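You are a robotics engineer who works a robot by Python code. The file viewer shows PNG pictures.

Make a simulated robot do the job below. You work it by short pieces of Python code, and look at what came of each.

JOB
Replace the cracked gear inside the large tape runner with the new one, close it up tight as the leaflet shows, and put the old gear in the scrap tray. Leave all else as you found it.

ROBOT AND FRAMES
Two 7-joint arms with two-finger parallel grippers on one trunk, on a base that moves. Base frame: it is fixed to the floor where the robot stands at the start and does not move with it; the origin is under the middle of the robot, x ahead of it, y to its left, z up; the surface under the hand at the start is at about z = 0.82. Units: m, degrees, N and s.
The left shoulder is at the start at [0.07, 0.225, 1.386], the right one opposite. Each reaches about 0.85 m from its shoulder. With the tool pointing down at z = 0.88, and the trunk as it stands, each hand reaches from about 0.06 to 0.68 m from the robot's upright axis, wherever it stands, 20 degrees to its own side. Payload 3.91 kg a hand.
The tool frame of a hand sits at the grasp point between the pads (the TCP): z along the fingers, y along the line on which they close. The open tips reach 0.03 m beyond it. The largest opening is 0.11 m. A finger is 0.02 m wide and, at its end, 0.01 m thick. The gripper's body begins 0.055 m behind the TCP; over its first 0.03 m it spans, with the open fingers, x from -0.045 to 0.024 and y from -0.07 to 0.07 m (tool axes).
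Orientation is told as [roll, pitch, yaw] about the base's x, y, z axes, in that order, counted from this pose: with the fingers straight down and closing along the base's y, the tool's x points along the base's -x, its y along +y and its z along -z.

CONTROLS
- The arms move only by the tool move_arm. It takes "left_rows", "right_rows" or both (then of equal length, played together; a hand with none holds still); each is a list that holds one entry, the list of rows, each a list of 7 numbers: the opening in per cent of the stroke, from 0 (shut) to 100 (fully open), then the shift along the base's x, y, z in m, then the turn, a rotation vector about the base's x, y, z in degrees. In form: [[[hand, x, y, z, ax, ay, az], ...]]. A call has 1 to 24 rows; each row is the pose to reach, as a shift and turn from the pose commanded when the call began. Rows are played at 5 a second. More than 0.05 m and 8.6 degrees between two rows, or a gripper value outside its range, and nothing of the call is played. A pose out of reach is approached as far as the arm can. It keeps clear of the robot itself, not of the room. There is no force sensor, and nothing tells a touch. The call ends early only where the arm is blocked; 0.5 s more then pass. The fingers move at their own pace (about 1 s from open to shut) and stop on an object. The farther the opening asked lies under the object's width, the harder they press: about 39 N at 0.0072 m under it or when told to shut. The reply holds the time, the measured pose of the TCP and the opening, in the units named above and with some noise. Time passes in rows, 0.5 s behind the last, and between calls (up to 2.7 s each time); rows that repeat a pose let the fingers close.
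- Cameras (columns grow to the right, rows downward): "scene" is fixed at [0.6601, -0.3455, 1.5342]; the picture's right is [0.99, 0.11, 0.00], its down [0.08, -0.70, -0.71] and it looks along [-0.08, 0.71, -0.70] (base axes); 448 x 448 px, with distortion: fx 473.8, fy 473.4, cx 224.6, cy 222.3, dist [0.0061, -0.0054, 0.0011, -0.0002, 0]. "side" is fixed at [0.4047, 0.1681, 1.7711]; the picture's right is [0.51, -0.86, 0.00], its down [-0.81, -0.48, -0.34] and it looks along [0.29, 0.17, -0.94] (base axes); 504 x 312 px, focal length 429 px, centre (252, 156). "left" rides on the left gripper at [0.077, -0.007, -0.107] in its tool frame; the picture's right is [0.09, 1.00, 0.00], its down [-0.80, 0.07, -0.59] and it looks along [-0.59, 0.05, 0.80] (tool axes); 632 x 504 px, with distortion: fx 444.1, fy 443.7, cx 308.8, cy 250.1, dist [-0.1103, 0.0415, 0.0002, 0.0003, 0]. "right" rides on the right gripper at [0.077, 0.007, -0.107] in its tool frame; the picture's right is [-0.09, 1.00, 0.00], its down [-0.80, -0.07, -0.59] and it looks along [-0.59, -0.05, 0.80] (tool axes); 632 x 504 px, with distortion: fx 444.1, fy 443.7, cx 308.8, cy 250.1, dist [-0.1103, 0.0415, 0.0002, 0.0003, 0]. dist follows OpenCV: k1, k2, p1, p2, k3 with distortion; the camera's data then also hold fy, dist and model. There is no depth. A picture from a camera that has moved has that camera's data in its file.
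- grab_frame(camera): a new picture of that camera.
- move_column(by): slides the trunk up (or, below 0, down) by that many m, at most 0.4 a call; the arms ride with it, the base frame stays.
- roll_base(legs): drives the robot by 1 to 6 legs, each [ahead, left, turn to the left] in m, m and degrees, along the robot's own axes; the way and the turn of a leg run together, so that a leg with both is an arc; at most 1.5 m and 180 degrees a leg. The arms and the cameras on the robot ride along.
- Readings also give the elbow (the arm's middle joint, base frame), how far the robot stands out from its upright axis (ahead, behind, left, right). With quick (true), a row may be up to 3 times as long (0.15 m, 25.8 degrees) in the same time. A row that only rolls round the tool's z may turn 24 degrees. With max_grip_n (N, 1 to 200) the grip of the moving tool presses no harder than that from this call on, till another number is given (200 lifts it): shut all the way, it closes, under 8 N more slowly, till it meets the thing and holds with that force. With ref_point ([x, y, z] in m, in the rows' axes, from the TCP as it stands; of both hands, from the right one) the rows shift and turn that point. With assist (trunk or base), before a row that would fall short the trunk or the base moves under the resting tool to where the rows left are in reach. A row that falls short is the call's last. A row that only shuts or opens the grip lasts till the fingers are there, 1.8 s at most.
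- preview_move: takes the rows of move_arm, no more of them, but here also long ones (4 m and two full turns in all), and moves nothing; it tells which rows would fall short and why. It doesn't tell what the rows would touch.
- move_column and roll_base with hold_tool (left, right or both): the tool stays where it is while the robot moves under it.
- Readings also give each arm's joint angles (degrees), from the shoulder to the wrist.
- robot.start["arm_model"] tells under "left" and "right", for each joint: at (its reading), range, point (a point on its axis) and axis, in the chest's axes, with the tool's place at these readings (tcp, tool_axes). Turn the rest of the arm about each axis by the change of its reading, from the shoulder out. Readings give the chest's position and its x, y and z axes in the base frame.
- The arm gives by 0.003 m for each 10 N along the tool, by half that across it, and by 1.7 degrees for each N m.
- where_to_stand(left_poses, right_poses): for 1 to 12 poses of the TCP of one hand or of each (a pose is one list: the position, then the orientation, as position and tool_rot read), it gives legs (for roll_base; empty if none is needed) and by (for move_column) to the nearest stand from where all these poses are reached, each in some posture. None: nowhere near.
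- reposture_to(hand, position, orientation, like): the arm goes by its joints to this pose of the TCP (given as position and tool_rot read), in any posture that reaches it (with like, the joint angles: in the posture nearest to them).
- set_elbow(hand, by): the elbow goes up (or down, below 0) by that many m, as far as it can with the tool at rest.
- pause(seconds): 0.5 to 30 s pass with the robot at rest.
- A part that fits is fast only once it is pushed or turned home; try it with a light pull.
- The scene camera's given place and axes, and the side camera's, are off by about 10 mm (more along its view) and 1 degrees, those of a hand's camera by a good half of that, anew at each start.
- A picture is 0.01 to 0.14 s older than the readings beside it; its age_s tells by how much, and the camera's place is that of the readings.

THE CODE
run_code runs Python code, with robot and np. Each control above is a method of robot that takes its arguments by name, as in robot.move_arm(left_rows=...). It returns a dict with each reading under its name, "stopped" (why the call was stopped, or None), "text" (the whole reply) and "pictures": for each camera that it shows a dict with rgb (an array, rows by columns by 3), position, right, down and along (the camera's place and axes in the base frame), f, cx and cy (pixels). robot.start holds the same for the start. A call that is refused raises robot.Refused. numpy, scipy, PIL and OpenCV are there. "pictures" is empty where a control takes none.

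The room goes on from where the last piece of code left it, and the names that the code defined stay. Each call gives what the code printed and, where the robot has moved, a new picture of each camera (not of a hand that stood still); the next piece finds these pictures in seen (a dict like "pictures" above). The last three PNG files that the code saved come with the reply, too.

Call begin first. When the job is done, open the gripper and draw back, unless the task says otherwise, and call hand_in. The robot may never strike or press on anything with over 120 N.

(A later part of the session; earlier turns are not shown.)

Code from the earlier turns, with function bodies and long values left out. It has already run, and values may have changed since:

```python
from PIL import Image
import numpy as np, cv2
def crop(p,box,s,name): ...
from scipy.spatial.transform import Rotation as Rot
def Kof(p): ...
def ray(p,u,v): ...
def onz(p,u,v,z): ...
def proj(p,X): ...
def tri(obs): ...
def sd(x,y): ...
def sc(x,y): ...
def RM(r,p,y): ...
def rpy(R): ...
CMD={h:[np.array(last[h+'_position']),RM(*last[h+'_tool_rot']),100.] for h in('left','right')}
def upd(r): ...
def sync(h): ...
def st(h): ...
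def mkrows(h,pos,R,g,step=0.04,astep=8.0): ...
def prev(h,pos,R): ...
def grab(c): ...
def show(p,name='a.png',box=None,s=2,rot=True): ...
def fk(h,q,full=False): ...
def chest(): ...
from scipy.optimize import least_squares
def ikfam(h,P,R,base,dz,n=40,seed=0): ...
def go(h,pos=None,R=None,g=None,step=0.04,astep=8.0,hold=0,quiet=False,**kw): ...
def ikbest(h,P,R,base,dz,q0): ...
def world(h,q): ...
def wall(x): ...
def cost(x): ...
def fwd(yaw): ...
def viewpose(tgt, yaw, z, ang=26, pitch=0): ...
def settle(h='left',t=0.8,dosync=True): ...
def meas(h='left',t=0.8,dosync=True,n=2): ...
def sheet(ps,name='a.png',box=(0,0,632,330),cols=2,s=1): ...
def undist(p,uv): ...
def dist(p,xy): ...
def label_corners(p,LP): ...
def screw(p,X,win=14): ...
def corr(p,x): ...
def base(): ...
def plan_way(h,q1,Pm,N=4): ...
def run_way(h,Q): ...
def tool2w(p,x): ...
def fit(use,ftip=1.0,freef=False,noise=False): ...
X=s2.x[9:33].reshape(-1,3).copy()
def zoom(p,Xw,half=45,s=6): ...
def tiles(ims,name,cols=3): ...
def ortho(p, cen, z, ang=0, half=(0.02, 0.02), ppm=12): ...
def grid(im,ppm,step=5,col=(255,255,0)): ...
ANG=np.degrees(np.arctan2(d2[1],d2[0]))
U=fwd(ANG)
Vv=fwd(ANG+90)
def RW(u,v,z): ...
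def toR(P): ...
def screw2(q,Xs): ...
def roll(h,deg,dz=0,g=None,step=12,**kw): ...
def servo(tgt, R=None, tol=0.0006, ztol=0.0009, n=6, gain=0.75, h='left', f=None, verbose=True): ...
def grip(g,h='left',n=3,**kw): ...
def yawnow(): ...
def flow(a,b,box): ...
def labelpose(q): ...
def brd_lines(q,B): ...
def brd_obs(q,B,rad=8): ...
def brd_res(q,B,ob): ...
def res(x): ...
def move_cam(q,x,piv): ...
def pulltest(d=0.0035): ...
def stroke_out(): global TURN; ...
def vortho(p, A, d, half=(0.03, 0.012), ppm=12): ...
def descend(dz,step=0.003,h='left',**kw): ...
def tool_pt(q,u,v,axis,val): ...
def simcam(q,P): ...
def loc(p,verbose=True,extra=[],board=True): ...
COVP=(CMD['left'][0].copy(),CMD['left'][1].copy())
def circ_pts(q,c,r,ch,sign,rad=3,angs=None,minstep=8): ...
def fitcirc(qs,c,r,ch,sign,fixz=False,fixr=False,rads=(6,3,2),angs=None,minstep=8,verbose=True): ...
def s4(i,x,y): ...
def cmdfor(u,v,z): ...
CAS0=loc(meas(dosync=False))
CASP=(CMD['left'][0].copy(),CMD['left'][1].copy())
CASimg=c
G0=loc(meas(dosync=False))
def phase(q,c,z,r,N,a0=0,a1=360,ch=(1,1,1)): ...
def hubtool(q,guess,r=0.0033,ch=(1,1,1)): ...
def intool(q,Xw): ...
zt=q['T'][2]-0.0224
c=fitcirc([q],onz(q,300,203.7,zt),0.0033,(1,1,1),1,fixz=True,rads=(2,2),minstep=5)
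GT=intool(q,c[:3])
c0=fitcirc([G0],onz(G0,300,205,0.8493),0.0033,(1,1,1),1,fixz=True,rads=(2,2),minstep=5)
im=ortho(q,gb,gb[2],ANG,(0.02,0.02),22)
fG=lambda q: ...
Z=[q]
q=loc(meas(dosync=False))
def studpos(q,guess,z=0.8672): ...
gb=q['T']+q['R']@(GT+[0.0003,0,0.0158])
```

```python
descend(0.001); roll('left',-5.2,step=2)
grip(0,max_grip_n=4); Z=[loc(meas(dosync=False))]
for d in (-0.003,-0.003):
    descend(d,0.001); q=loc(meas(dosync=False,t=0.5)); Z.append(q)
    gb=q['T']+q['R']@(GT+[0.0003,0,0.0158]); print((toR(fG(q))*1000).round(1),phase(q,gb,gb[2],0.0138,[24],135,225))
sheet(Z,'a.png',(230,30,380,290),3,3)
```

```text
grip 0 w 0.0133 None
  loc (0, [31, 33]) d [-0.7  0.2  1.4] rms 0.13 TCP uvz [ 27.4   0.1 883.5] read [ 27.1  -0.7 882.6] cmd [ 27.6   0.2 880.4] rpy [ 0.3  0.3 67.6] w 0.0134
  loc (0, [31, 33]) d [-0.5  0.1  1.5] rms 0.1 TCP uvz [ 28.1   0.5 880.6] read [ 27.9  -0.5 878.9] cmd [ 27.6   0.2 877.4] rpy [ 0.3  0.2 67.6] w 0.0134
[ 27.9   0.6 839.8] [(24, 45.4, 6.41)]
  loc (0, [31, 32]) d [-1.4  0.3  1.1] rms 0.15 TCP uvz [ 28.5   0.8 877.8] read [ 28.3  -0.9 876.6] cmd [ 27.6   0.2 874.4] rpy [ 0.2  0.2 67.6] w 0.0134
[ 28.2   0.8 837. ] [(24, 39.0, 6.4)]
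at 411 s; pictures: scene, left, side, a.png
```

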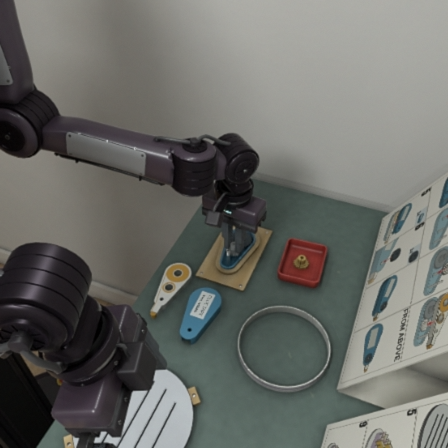

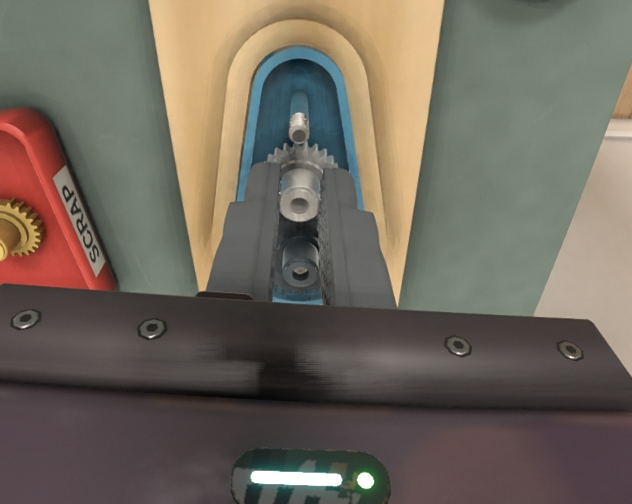

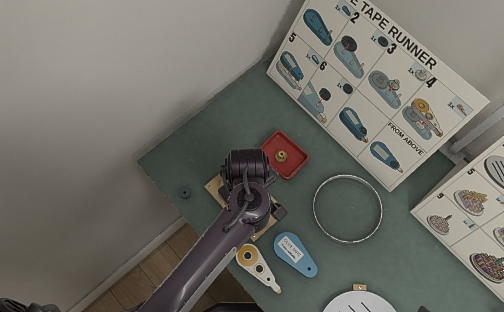

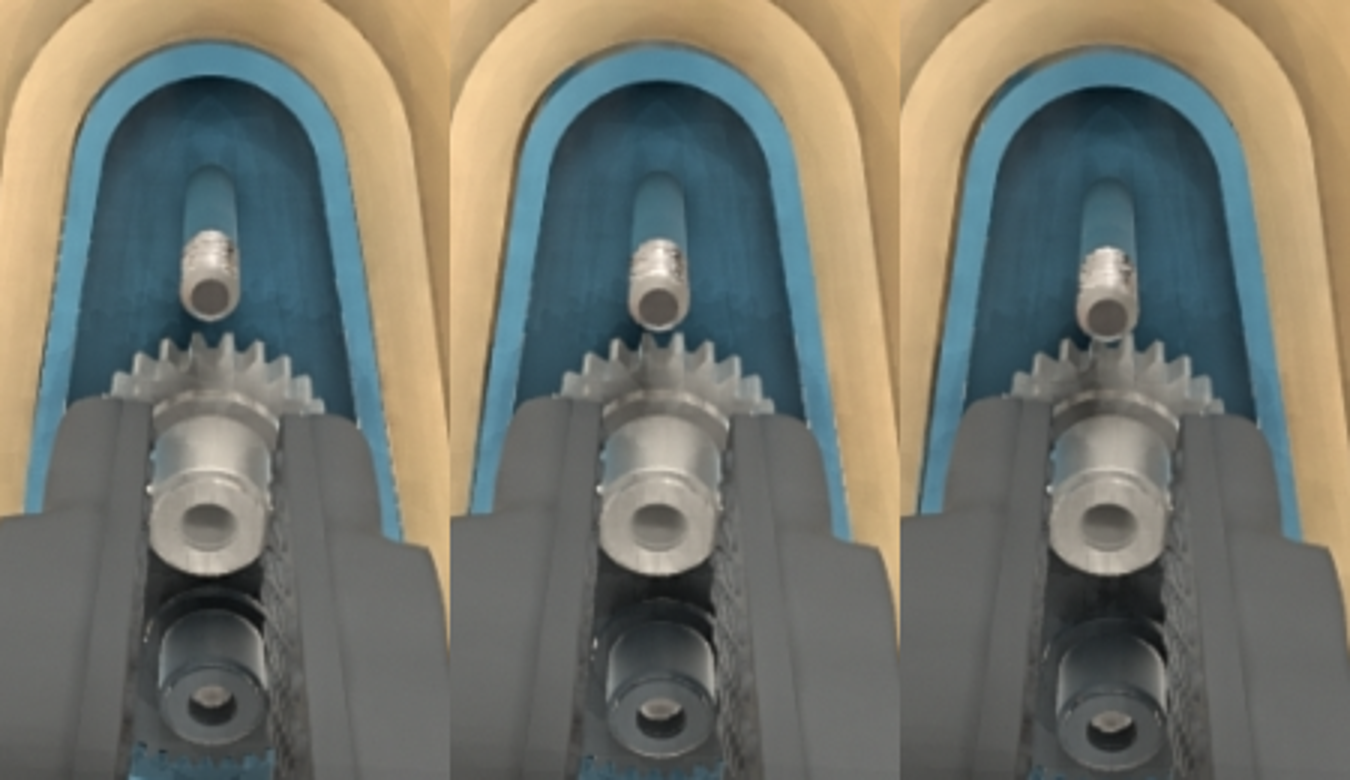

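```python
Z=[]
for d in (-0.003,-0.003,-0.0015):
    descend(d,0.001); q=loc(meas(dosync=False,t=0.5)); Z.append(q)
grip(28); Z.append(loc(meas(dosync=False)))
sheet(Z,'a.png',(230,30,380,290),4,2.5)
descend(0.035,0.008)
W=[]
for yaw,z in [(ANG,0.905),(-18,0.905),(-65,0.905)]:
    P,R=viewpose(RW(0.035,0,0.845),yaw,z,23); go('left',P,R,g=100,quiet=True); W.append(loc(meas(dosync=False)))
HN=fitcirc(W,RW(0.0283,0.0006,0.8493),0.0033,(1,1,1),1,rads=(3,2,2))
tiles([grid(ortho(W[i],RW(0.04,0.001,0),0.8335,ANG,(0.03,0.018),12),12) for i in (1,2)],'b.png',2)
```

```text
loc (0, [30, 31]) d [-1.3  0.3  1.6] rms 0.11 TCP uvz [ 27.7   0.6 874.5] read [ 27.8  -0.7 873.3] cmd [ 27.6   0.2 871.4] rpy [ 0.2  0.2 67.6] w 0.0134
  loc (0, [30, 31]) d [-1.1  0.2  0.7] rms 0.11 TCP uvz [ 28.7   0.7 871.9] read [ 29.1  -0.8 871.5] cmd [ 27.6   0.2 868.4] rpy [ 0.4  0.1 67.6] w 0.0134
  loc (0, [29, 30]) d [-0.4  0.1  1.2] rms 0.1 TCP uvz [ 28.3   0.9 870.8] read [ 27.9  -0.1 869.8] cmd [ 27.6   0.2 866.9] rpy [ 0.3  0.3 67.6] w 0.0134
  grip 28 w 0.0306 None
  loc (0, [22, 23]) d [-0.9  0.2  1.1] rms 0.1 TCP uvz [ 28.5   0.3 869.3] read [ 29.2  -1.1 868.5] cmd [ 27.6   0.2 866.9] rpy [ 0.4  0.3 67.6] w 0.0306
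  loc (2, [24, 30, 33]) d [-0.1 -1.  -0.4] rms 0.19 TCP uvz [ 41.1   7.4 907.9] read [ 41.8   7.5 907.3] cmd [ 41.1   7.  905. ] rpy [ 0.2  0.2 72.8] w 0.1098
  loc (3, [16, 15, 37]) d [-1.6  0.2  0.3] rms 0.22 TCP uvz [ 41.7  -5.7 907.2] read [ 42.3  -8.  906.6] cmd [ 41.9  -6.2 905. ] rpy [  0.3   0.2 -17.9] w 0.1098
  loc (2, [17, 6, 40, 24]) d [-0.7 -0.1  0.5] rms 0.17 TCP uvz [ 35.2  -8.7 907.7] read [ 36.7 -10.  906.6] cmd [ 35.2  -9.3 905. ] rpy [  0.1   0.4 -65.1] w 0.1098
  circle uvz [ 28.23   0.49 849.26] dia 6.75 mad 0.036 146
at 426 s; pictures: scene, left, side, a.png, b.png
```

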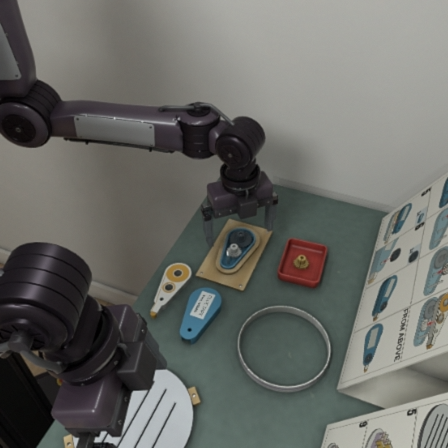

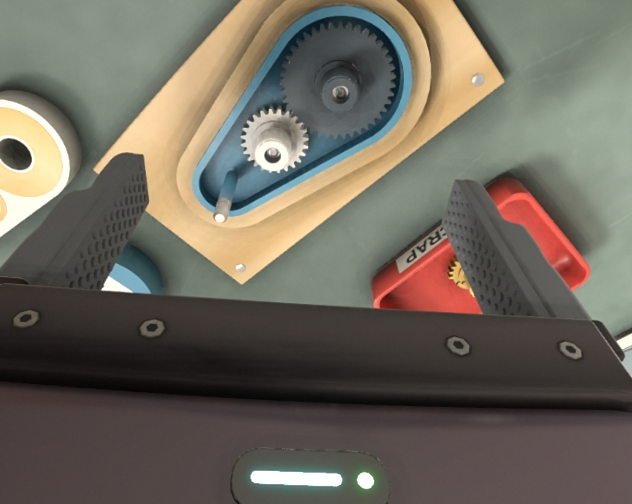

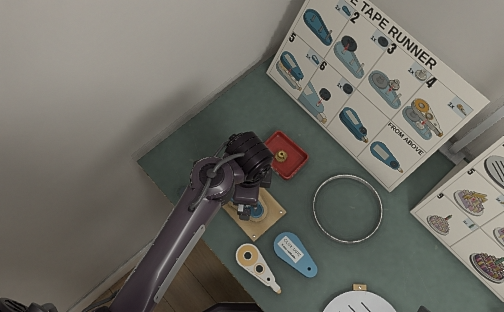

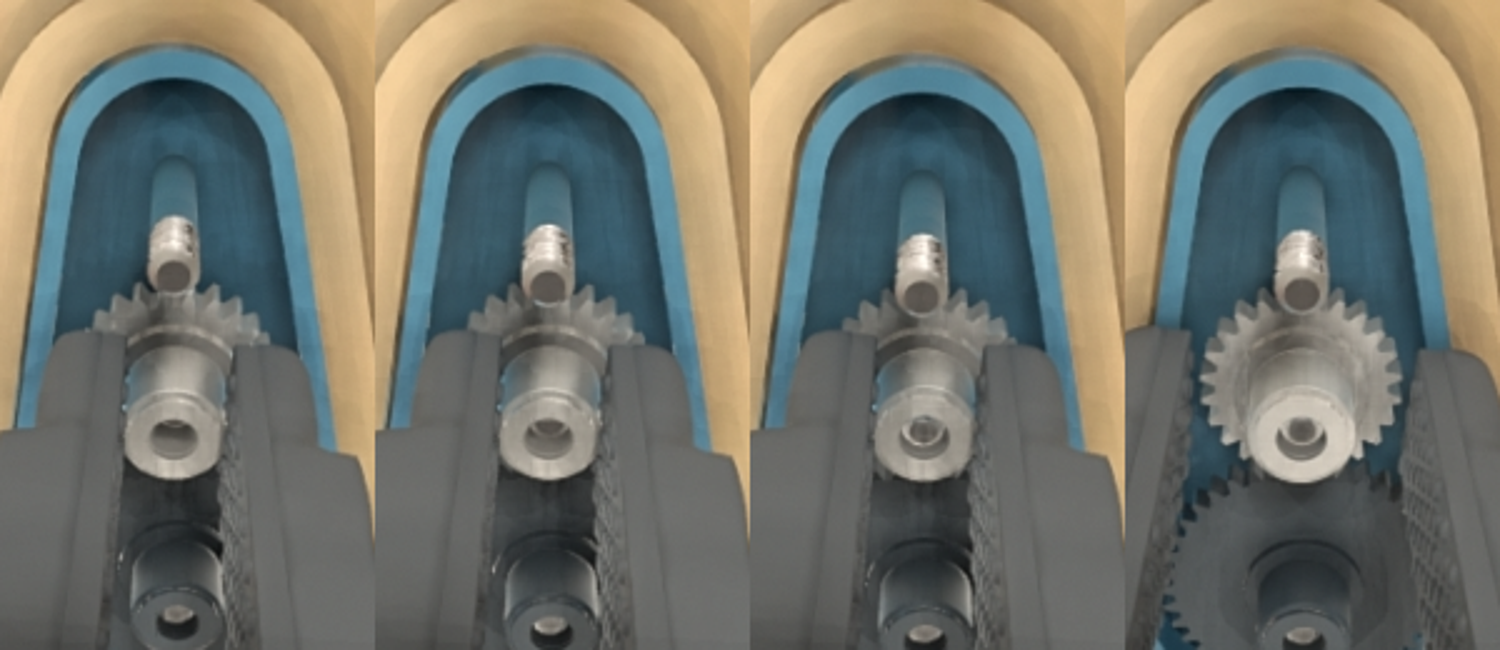

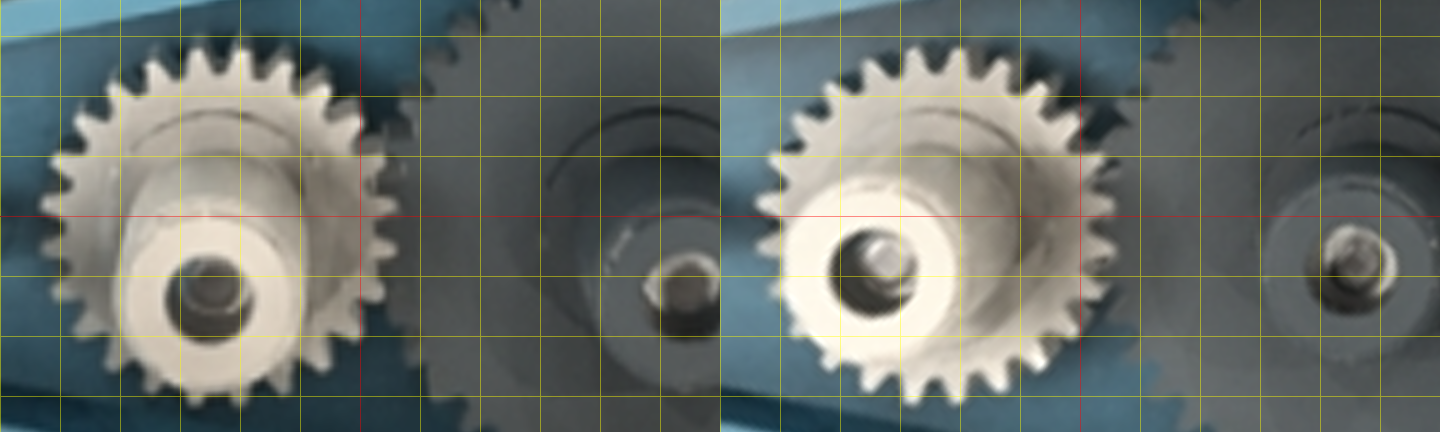

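```python
WN=W
def tri_disc(qs,c,r,ch,sign,**k): return fitcirc(qs,c,r,ch,sign,rads=(3,2,2),**k)
tiles([grid(ortho(q,RW(0,0,0),0.8672,ANG,(0.006,0.006),35),35,1) for q in WN]+[grid(ortho(q,RW(0.065,0,0),0.8493,ANG,(0.0075,0.0075),28),28,1) for q in WN],'a.png',3)
go('left',CASP[0]+[0,0,0.06],CASP[1],g=62,quiet=True)
go('left',CASP[0]+[0,0,0.012],quiet=True,step=0.01); q=loc(meas(dosync=False),board=False)
def caspose(q,z,ub=(297,226),us=(307,124)):
    b=fitcirc([q],onz(q,*ub,z),0.0221,(0,0,1),1,fixz=True,rads=(6,3,2),verbose=False)
    s=fitcirc([q],onz(q,*us,z),0.01226,(0,0,1),1,fixz=True,rads=(6,3,2),verbose=False)
    d=b[:3]-s[:3];print('  big',(intool(q,b[:3])*1000).round(2),'small',(intool(q,s[:3])*1000).round(2),'scale',round(b[3]/0.022095,4),round(np.linalg.norm(d)/0.03639,4),'yaw',round(np.degrees(np.arctan2(d[1],d[0]))-ANG,2))
    return b,s
caspose(CAS0,0.8505); caspose(CASimg,CASimg['T'][2]-0.0201)
caspose(q,0.8325,(297,207),(306,110))
```

```text
loc (0, []) d [0. 0. 0.] rms 0 TCP uvz [-74.7  78.3 865.2] read [-74.5  78.1 866. ] cmd [-73.3  79.6 863.1] rpy [ 0.2  0.3 72.9] w 0.068
  big [-8.66 -0.08 20.12] small [27.87 -0.28 20.23] scale 1.005 1.0038 yaw 0.22
  big [-8.67 -0.06 20.07] small [27.79 -0.23 20.19] scale 1.0035 1.0021 yaw 0.26
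  big [-10.85   0.12  32.69] small [25.76  0.05 32.86] scale 1.0059 1.006 yaw 0.22
at 432 s; pictures: scene, left, side, a.png
```

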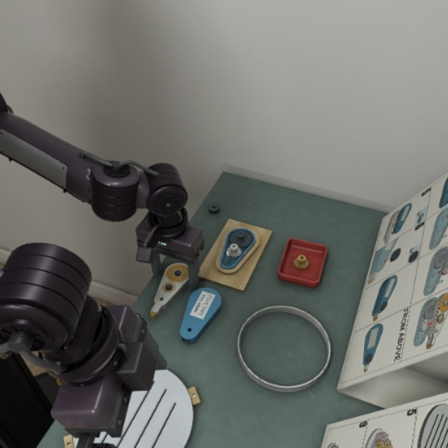

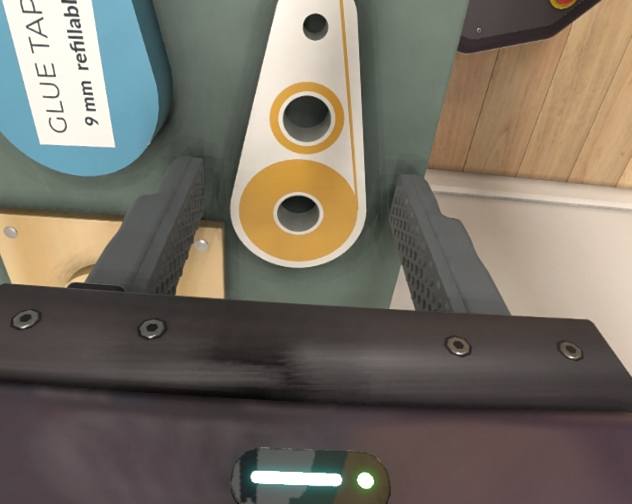

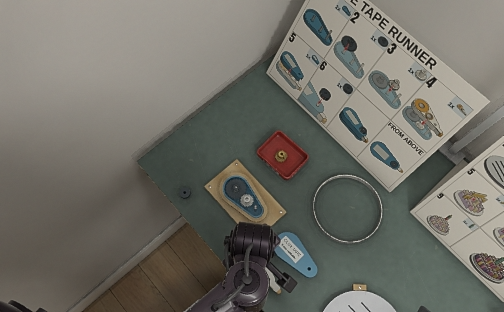

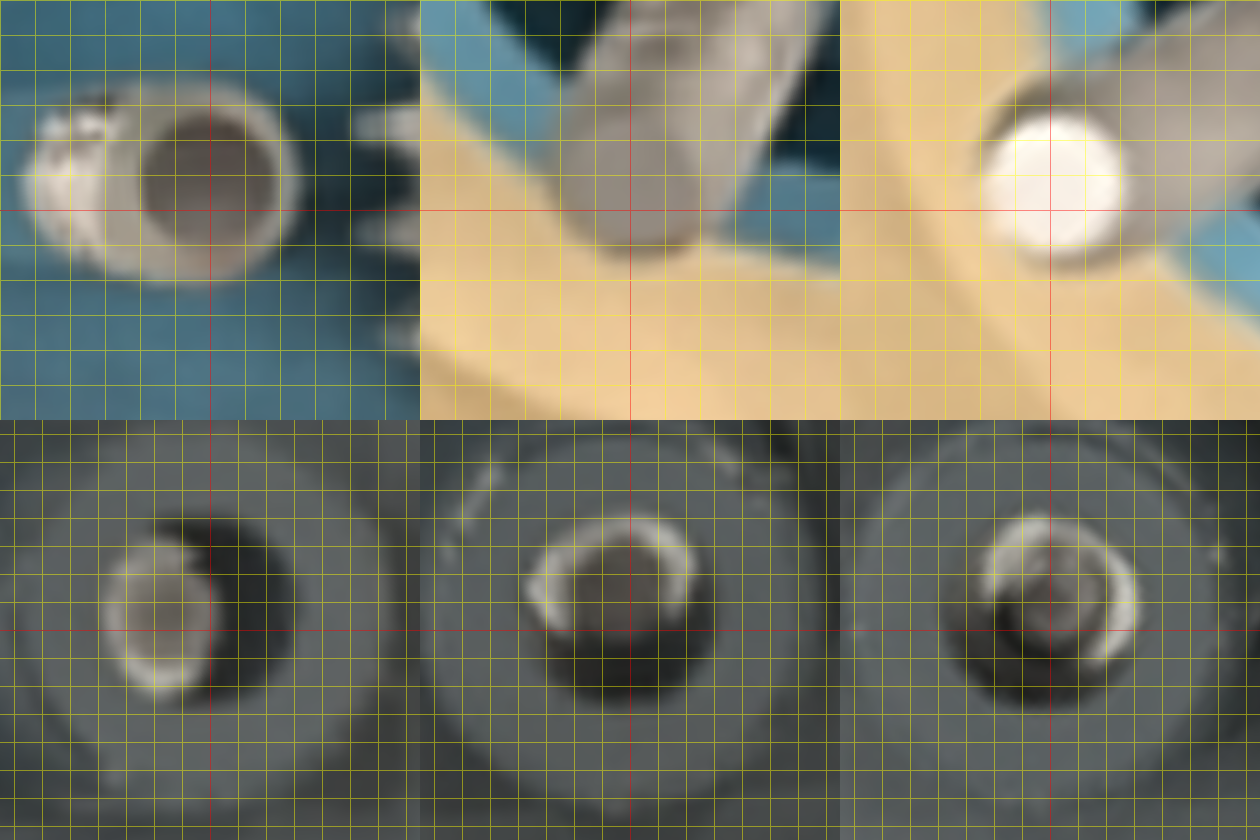

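```python
go('left',CMD['left'][0]+U*0.0018+[0,0,-0.0115],quiet=True,step=0.003); q=loc(meas(dosync=False),board=False)
caspose(q,q['T'][2]-0.0205)
grip(0,max_grip_n=22); q=loc(meas(dosync=False),board=False); caspose(q,q['T'][2]-0.0205)
descend(0.06,0.01)
go('left',cmdfor(0.056,0.0006,0.912),RM(0,0,ANG-0.3),quiet=True,step=0.02); q=loc(meas(dosync=False))
b,s=caspose(q,q['T'][2]-0.0205); print(toR(b[:3])*1000,toR(s[:3])*1000)
show(q,'a.png',(190,0,430,300),3,rot=False)
```

```text
loc (0, []) d [0. 0. 0.] rms 0 TCP uvz [-71.6  79.5 853.6] read [-71.8  78.3 852.5] cmd [-71.5  79.6 851.6] rpy [ 0.2  0.2 72.8] w 0.068
  big [-7.52 -0.08 20.48] small [28.74 -0.17 20.58] scale 0.9977 0.9965 yaw 0.16
  grip 0 w 0.0503 None
  loc (0, []) d [0. 0. 0.] rms 0 TCP uvz [-71.9  79.2 853.6] read [-71.7  78.6 852.4] cmd [-71.5  79.6 851.6] rpy [ 0.1  0.3 72.9] w 0.0503
  big [-7.63 -0.11 20.46] small [28.75 -0.06 20.64] scale 1.0015 0.9997 yaw 0.04
  loc (0, [4, 17, 18]) d [-0.9 -0.6  0.3] rms 0.14 TCP uvz [ 54.7   0.4 911.8] read [ 55.7  -0.6 911.9] cmd [ 54.7   0.2 910.3] rpy [ 0.2  0.3 72.4] w 0.0503
  big [-7.64 -0.11 20.46] small [28.7  -0.09 20.67] scale 1.0006 0.9987 yaw -0.45
[ 62.178    0.3107 891.3078] [ 25.8378   0.5974 891.3078]
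at 441 s; pictures: scene, left, side, a.png
```

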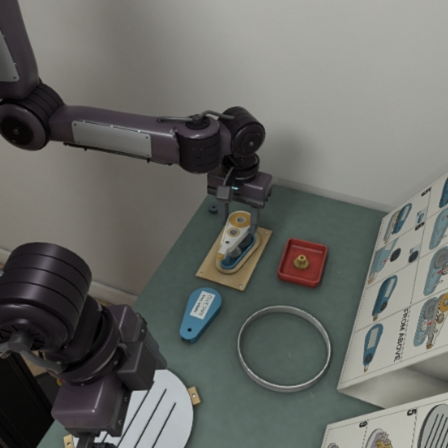

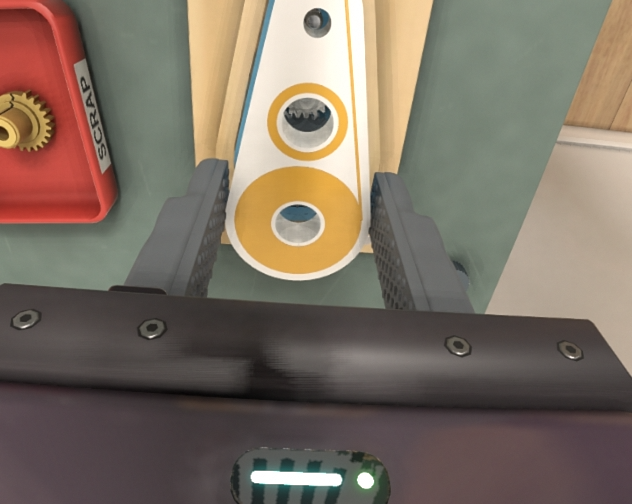

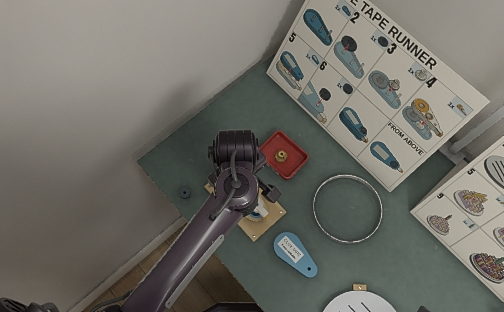

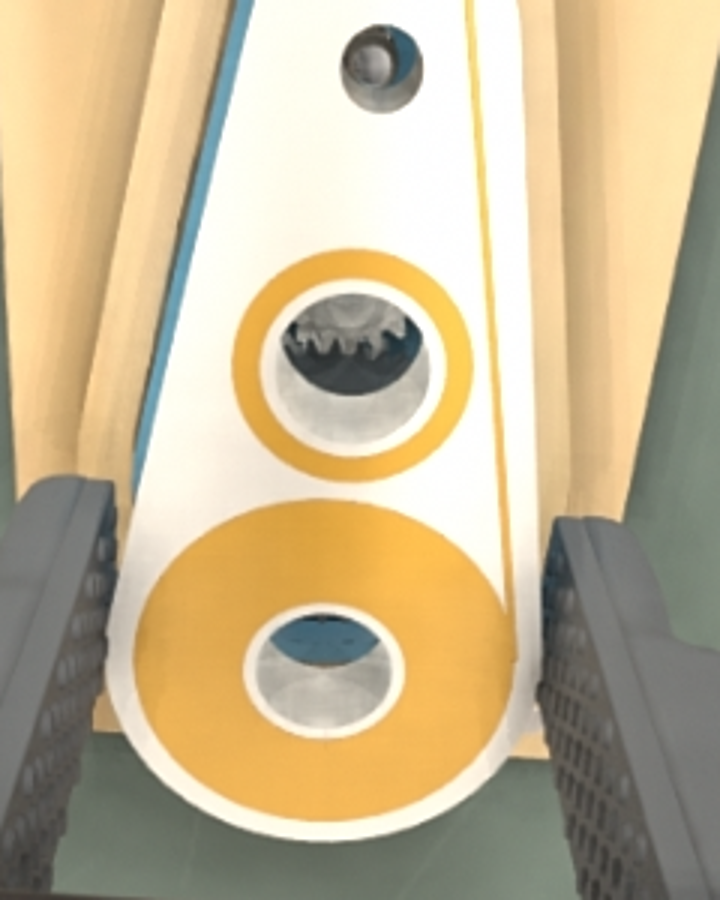

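```python
print('stud seen',toR(onz(q,312.3,21.7,0.8672))*1000)
CT=intool(q,b[:3]); CS_=intool(q,s[:3])
fC=lambda q:q['T']+q['R']@CT
go('left',CMD['left'][0]+U*0.002+[0,0,-0.008],RM(0,0,yawnow()+0.45),quiet=True,step=0.004)
q=servo(RW(0.0645,0.00065,0.883),tol=0.0004,ztol=0.001,n=5,gain=0.7,f=fC)
b,s=caspose(q,q['T'][2]-0.0205); print(toR(b[:3])*1000,toR(s[:3])*1000)
Image.fromarray(np.hstack([grid(ortho(q,RW(0,0,0),z,ANG,(0.006,0.006),40),40,1) for z in (0.8672,b[2]-0.012,b[2])])).save('a.png')
```

```text
stud seen [  0.2537   0.3456 867.2   ]
  servo it 0 n (0, [3, 17, 17]) err uvz [-0.02  0.04  0.94] TCP [ 57.    0.7 904.4] cmd [ 56.7   0.2 902.3] [ 0.2  0.3 72.9] w 0.0503
  big [-7.64 -0.1  20.45] small [28.71 -0.05 20.67] scale 1.0009 0.999 yaw 0.01
[ 64.4872   0.6962 883.9392] [ 28.1333   0.6882 883.9392]
at 443 s; pictures: scene, left, side, a.png
```

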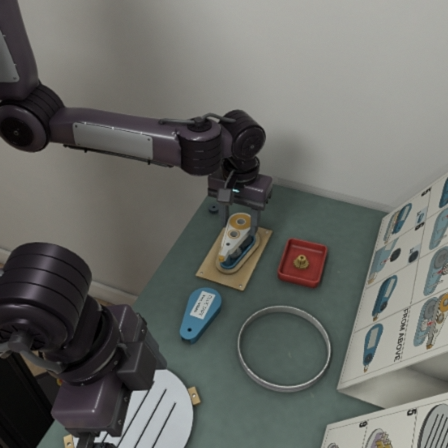

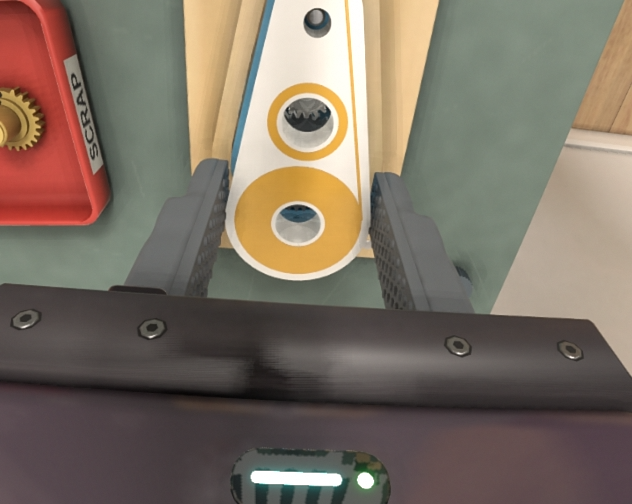

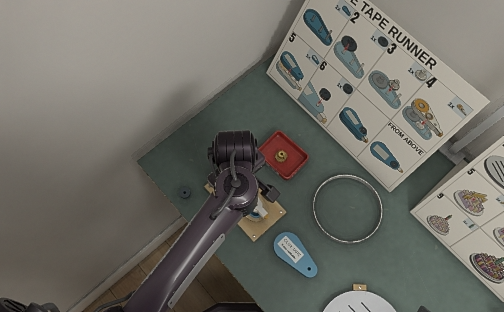

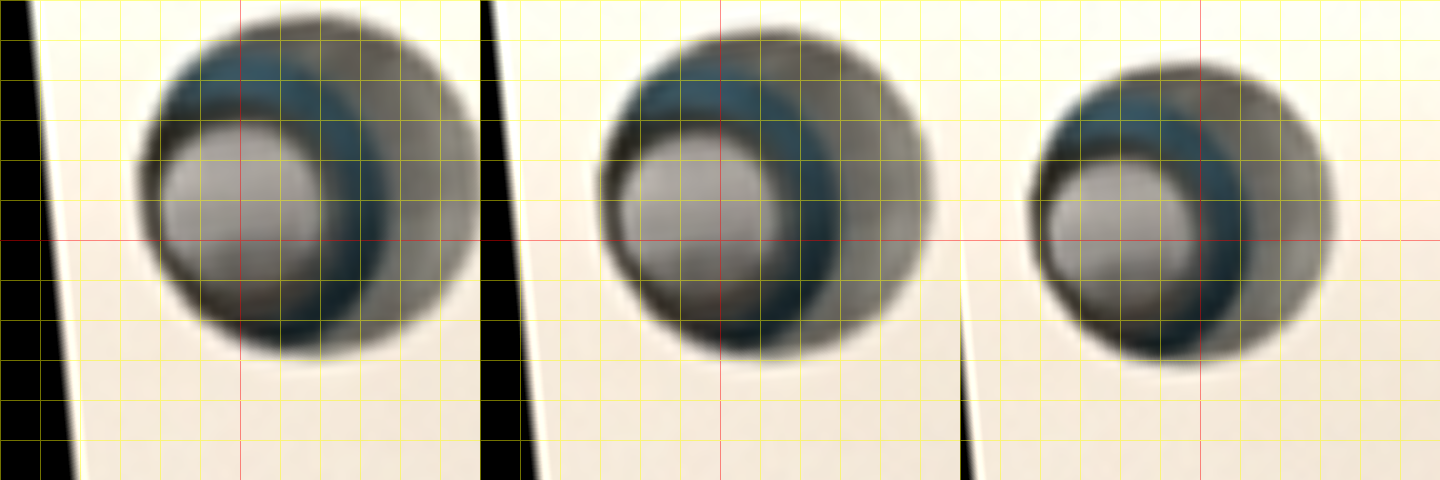

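```python
Z=[]
for d in (-0.007,-0.006,-0.0065):
    descend(d,0.001); q=loc(meas(dosync=False,t=0.5)); Z.append(q); b,s=caspose(q,q['T'][2]-0.0205); print('     ',toR(b[:3])*1000,toR(s[:3])*1000)
sheet(Z,'a.png',(200,0,420,290),3,2.2)
```

```text
loc (0, [7, 17, 18]) d [-2.1 -0.1  1.4] rms 0.16 TCP uvz [ 56.4   0.8 897.2] read [ 57.7  -1.6 895.2] cmd [ 56.7   0.2 895.3] rpy [ 0.1  0.4 72.9] w 0.0503
  big [-7.63 -0.1  20.45] small [28.71 -0.06 20.69] scale 1.0008 0.9988 yaw 0.03
      [ 63.8621   0.7192 876.7111] [ 27.5158   0.7007 876.7111]
  loc (0, [9, 17, 18]) d [-0.9 -0.3  1.1] rms 0.21 TCP uvz [ 56.7   0.7 892.1] read [ 57.3  -0.  890.3] cmd [ 56.7   0.2 889.3] rpy [ 0.1  0.3 72.9] w 0.0503
  big [-7.64 -0.1  20.46] small [28.72 -0.05 20.67] scale 1.0012 0.999 yaw 0.01
      [ 64.239    0.6936 871.6097] [ 27.8852   0.6844 871.6097]
  loc (0, [12, 18, 18]) d [-0.1 -0.4  1.9] rms 0.18 TCP uvz [ 56.9   1.3 885.8] read [ 56.8   1.6 883.3] cmd [ 56.7   0.2 882.8] rpy [ 0.1  0.4 72.9] w 0.0503
  big [-7.63 -0.11 20.45] small [28.71 -0.07 20.69] scale 1.0007 0.9986 yaw 0.02
      [ 64.4242   1.2721 865.2557] [ 28.0856   1.2579 865.2557]
at 449 s; pictures: scene, left, side, a.png
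```

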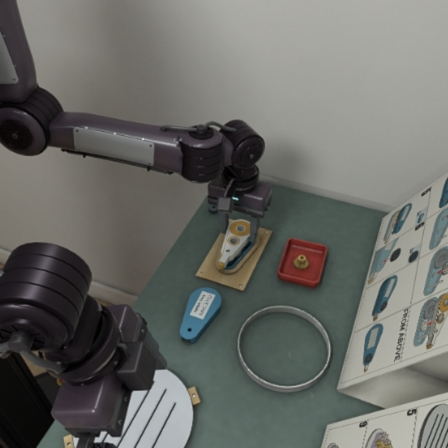

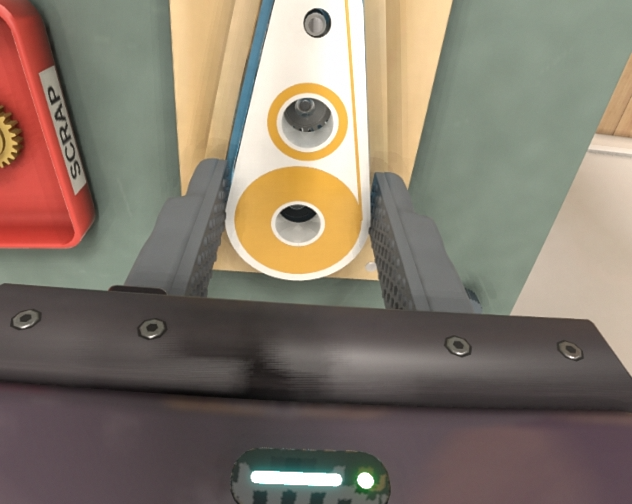

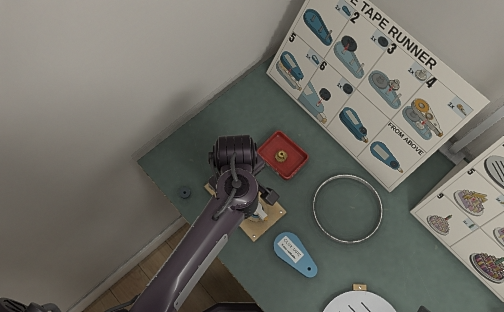

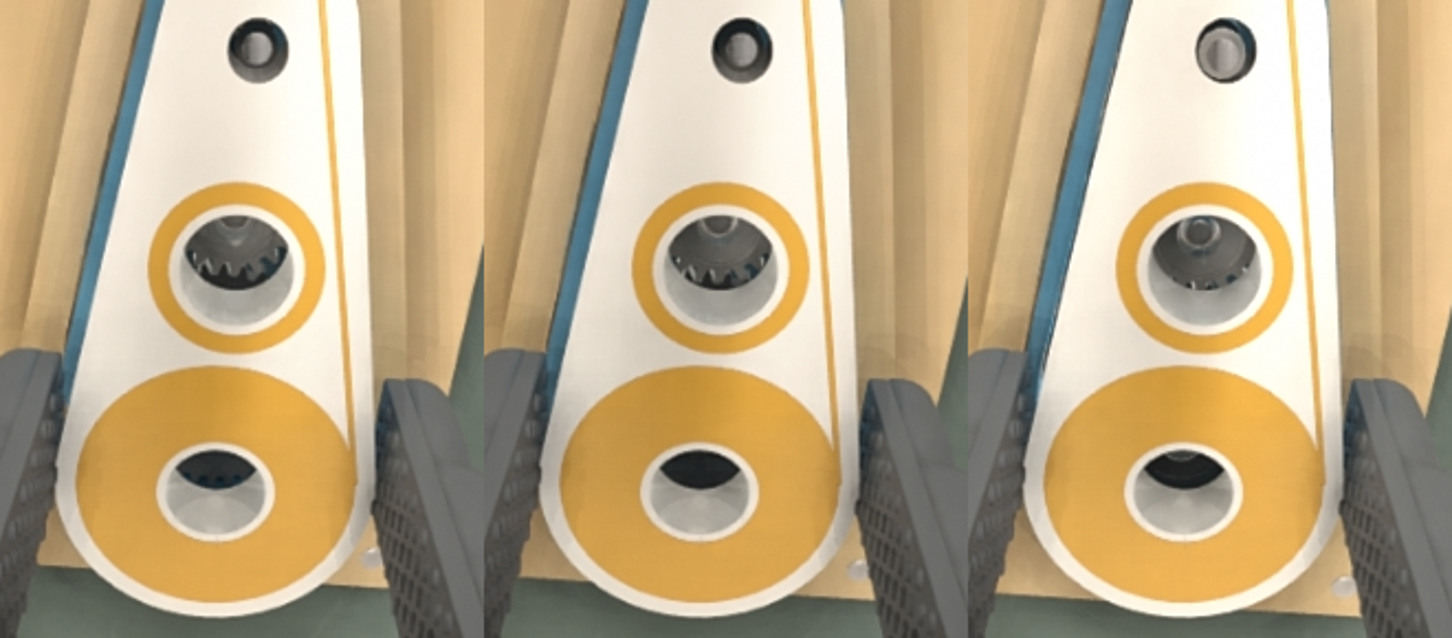

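```python
go('left',CMD['left'][0]-Vv*0.0005+U*0.0002+[0,0,-0.002],quiet=True,step=0.001)
Z=[]
for d in (0,-0.003,-0.003,-0.004):
    if d: descend(d,0.001)
    q=loc(meas(dosync=False,t=0.5)); Z.append(q); b,s=caspose(q,q['T'][2]-0.0205); print('     ',toR(b[:3])*1000,toR(s[:3])*1000)
    if q['T'][2]-CMD['left'][0][2]>0.0042: print('lags');break
sheet(Z,'a.png',(200,0,420,290),4,1.8)
```

```text
loc (0, [13, 18, 18]) d [-0.7 -0.5  1.5] rms 0.16 TCP uvz [ 57.2   0.3 884. ] read [ 58.   -0.7 882.1] cmd [ 56.9  -0.3 880.8] rpy [ 0.3  0.4 72.8] w 0.0503
  big [-7.62 -0.09 20.44] small [28.71 -0.06 20.72] scale 1.0004 0.9984 yaw -0.01
      [ 64.7004   0.2811 863.4843] [ 28.3684   0.2846 863.4843]
  loc (0, [15, 17, 18]) d [-0.3 -0.8  1. ] rms 0.13 TCP uvz [ 57.3   0.1 880.6] read [ 58.4  -0.4 879.6] cmd [ 56.9  -0.3 877.8] rpy [ 0.2  0.4 72.8] w 0.0503
  big [-7.63 -0.09 20.45] small [28.72 -0.06 20.69] scale 1.0009 0.999 yaw 0.01
      [ 64.7432   0.0638 860.1106] [ 28.3889   0.0556 860.1106]
  loc (0, [21, 18, 18]) d [-0.9 -0.5  0.1] rms 0.16 TCP uvz [ 56.4   0.2 877.7] read [ 58.2  -0.9 877.8] cmd [ 56.9  -0.3 874.8] rpy [ 0.2  0.3 72.8] w 0.0503
  big [-7.63 -0.1  20.45] small [28.73 -0.06 20.67] scale 1.0013 0.9993 yaw 0.0
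      [ 63.9343   0.1409 857.1849] [ 27.57     0.1398 857.1849]
  loc (0, [20, 17, 18]) d [-0.4 -0.2  1.2] rms 0.14 TCP uvz [ 56.7   0.6 873.7] read [ 56.7   0.3 872. ] cmd [ 56.9  -0.3 870.8] rpy [ 0.2  0.3 72.9] w 0.0503
  big [-7.63 -0.1  20.46] small [28.73 -0.06 20.67] scale 1.0015 0.9992 yaw 0.05
      [ 64.1863   0.6014 853.1535] [ 27.8259   0.5712 853.1535]
at 455 s; pictures: scene, left, side, a.png
```

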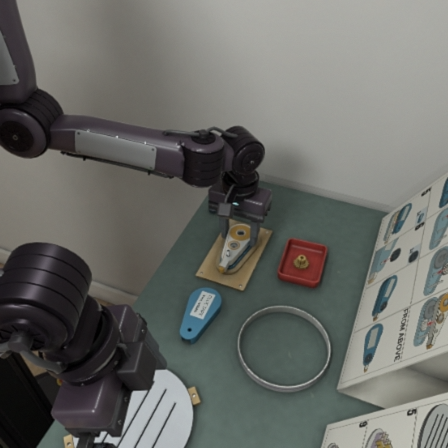

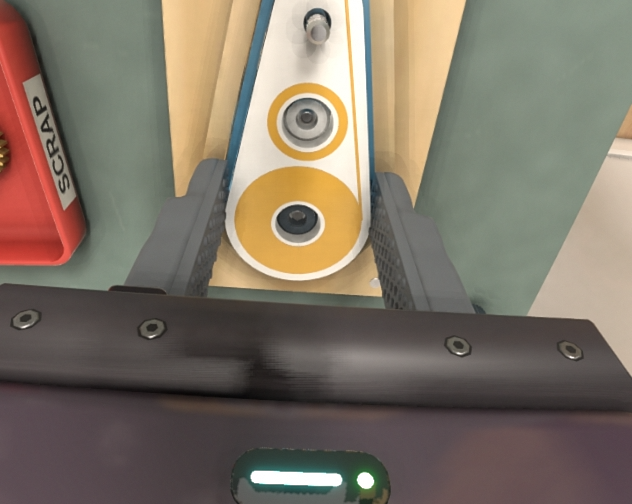

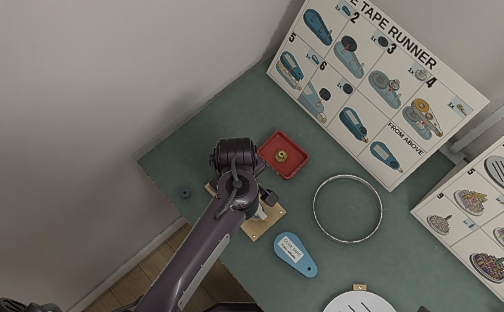

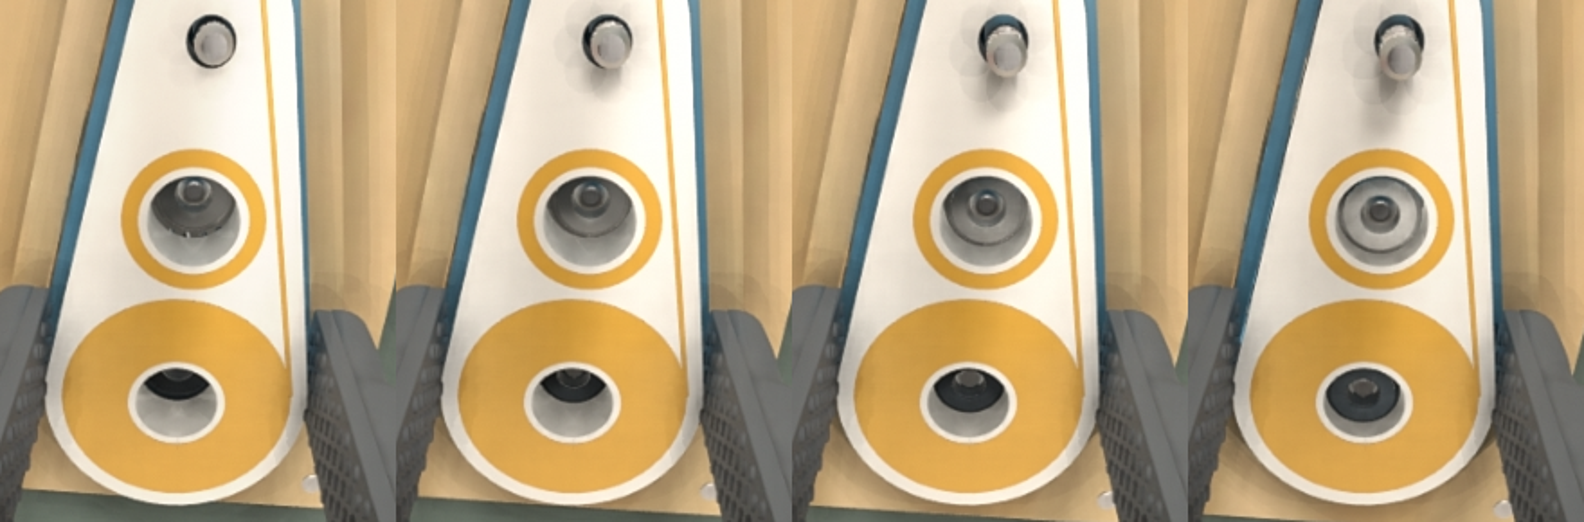

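```python
descend(-0.0038,0.001); q=loc(meas(dosync=False))
grip(66); q=loc(meas(dosync=False))
descend(0.038,0.008)
W=[]
for yaw,z in [(ANG,0.91),(-18,0.91)]:
    P,R=viewpose(RW(0.035,0,0.845),yaw,z,24); go('left',P,R,g=100,quiet=True); W.append(loc(meas(dosync=False)))
CB2=fitcirc(W,RW(0.0643,0.0006,0.8505),0.0221,(0,0,1),1); CS2=fitcirc(W,RW(0.028,0.0006,0.8505),0.01226,(0,0,1),1)
tiles([grid(ortho(q,RW(0,0,0),0.8672,ANG,(0.006,0.006),35),35,1) for q in W],'b.png',2)
sheet(W,'a.png',(60,0,560,310),2,1.5)
```

```text
loc (0, [17, 17, 19]) d [-0.6 -0.5  1.7] rms 0.12 TCP uvz [ 56.9  -0.2 870.6] read [ 57.4  -1.5 869.6] cmd [ 56.9  -0.3 867. ] rpy [ 0.1  0.3 72.9] w 0.0503
  grip 66 w 0.0727 None
  loc (2, [20, 15, 20]) d [-0.  -0.4  1. ] rms 0.36 TCP uvz [ 57.1  -0.2 870. ] read [ 57.8   0.3 869.6] cmd [ 56.9  -0.3 867. ] rpy [ 0.2  0.3 72.9] w 0.0727
  loc (2, [24, 32, 34]) d [-1.2 -0.7 -0.5] rms 0.2 TCP uvz [ 35.    8.  912.1] read [ 35.5   6.7 912.1] cmd [ 35.4   7.  910. ] rpy [ 0.3  0.3 72.9] w 0.11
  loc (3, [16, 15, 38]) d [-1.1 -0.2  0.4] rms 0.19 TCP uvz [ 42.6  -0.6 912.6] read [ 43.8  -0.7 912.3] cmd [ 42.   -0.5 910. ] rpy [  0.1   0.4 -18. ] w 0.11
  circle uvz [ 64.77  -0.18 850.66] dia 44.16 mad 0.034 98
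  circle uvz [ 28.38  -0.21 850.77] dia 24.51 mad 0.026 98
at 466 s; pictures: scene, left, side, b.png, a.png
```

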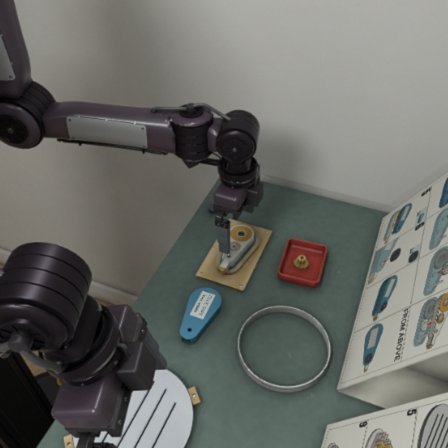

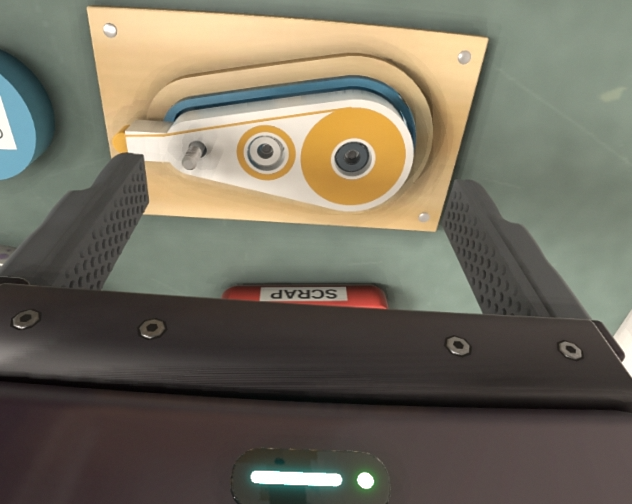

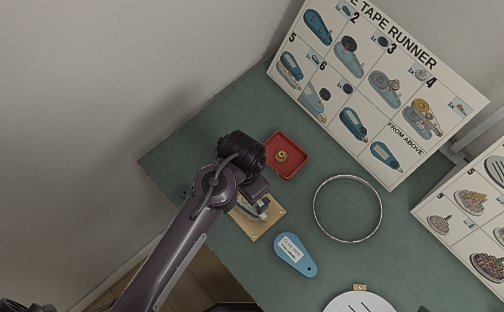

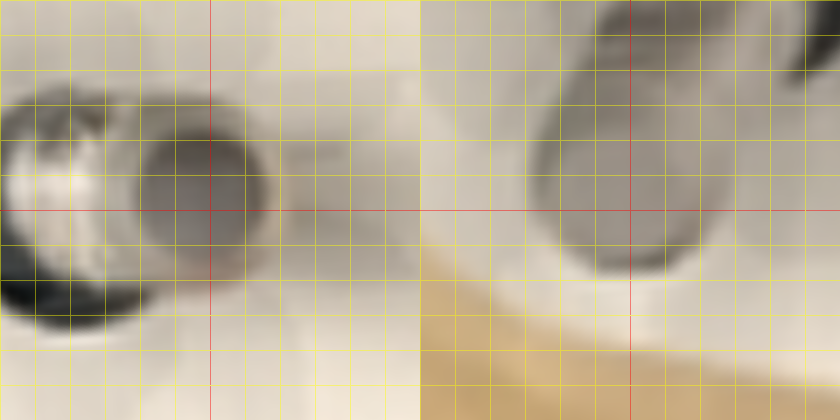

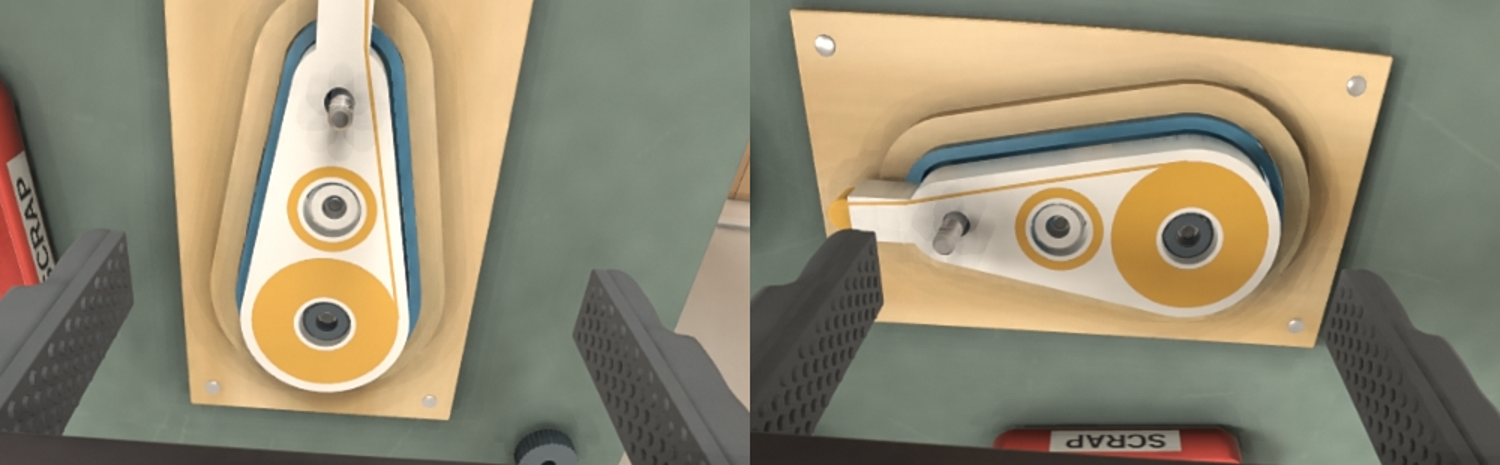

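```python
LC=X[:4].mean(0); LL=X[:4]-LC
def coverpose(q,cguess,flat=0.01):
    c=label_corners(q,cguess+LL)
    if c is None: print('no label');return None
    def res(x): return np.r_[(proj(q,cguess+x[:3]+Rot.from_rotvec(x[3:]).apply(LL))-c).ravel()/0.15,x[3:5]/flat]
    s=least_squares(res,np.zeros(6),x_scale=0.001);cen=cguess+s.x[:3]
    print('  label uvz',(toR(cen)*1000).round(2),'tilt u,v, yaw',np.degrees([s.x[3:]@U,s.x[3:]@Vv,s.x[5]]).round(2),'in tool',(intool(q,cen)*1000).round(2),'rms',s.fun[:8].std().round(2))
    return cen,Rot.from_rotvec(s.x[3:]).as_matrix()
print(toR(LC)*1000)
go('left',CMD['left'][0]+[0,0,0.012],RM(0,0,30),g=72,quiet=True)
go('left',COVP[0]+[0,0,0.06],RM(0,0,ANG+0.5),quiet=True)
go('left',COVP[0]+[0,0,0.016],quiet=True,step=0.01); q=loc(meas(dosync=False),board=False)
cen,Rc=coverpose(q,RW(-0.115,0.002,0.8391))
```

```text
[ 55.0446   0.0346 855.4849]
  loc (0, []) d [0. 0. 0.] rms 0 TCP uvz [-114.3    2.9  873.2] read [-114.5    3.5  873.8] cmd [-115.5    2.3  870. ] rpy [ 0.1  0.3 73.4] w 0.079
  label uvz [-115.02    2.73  837.8 ] tilt u,v, yaw [ 0.15 -0.01  1.02] in tool [ 0.58 -0.16 35.35] rms 0.18
at 472 s; pictures: scene, left, side
```

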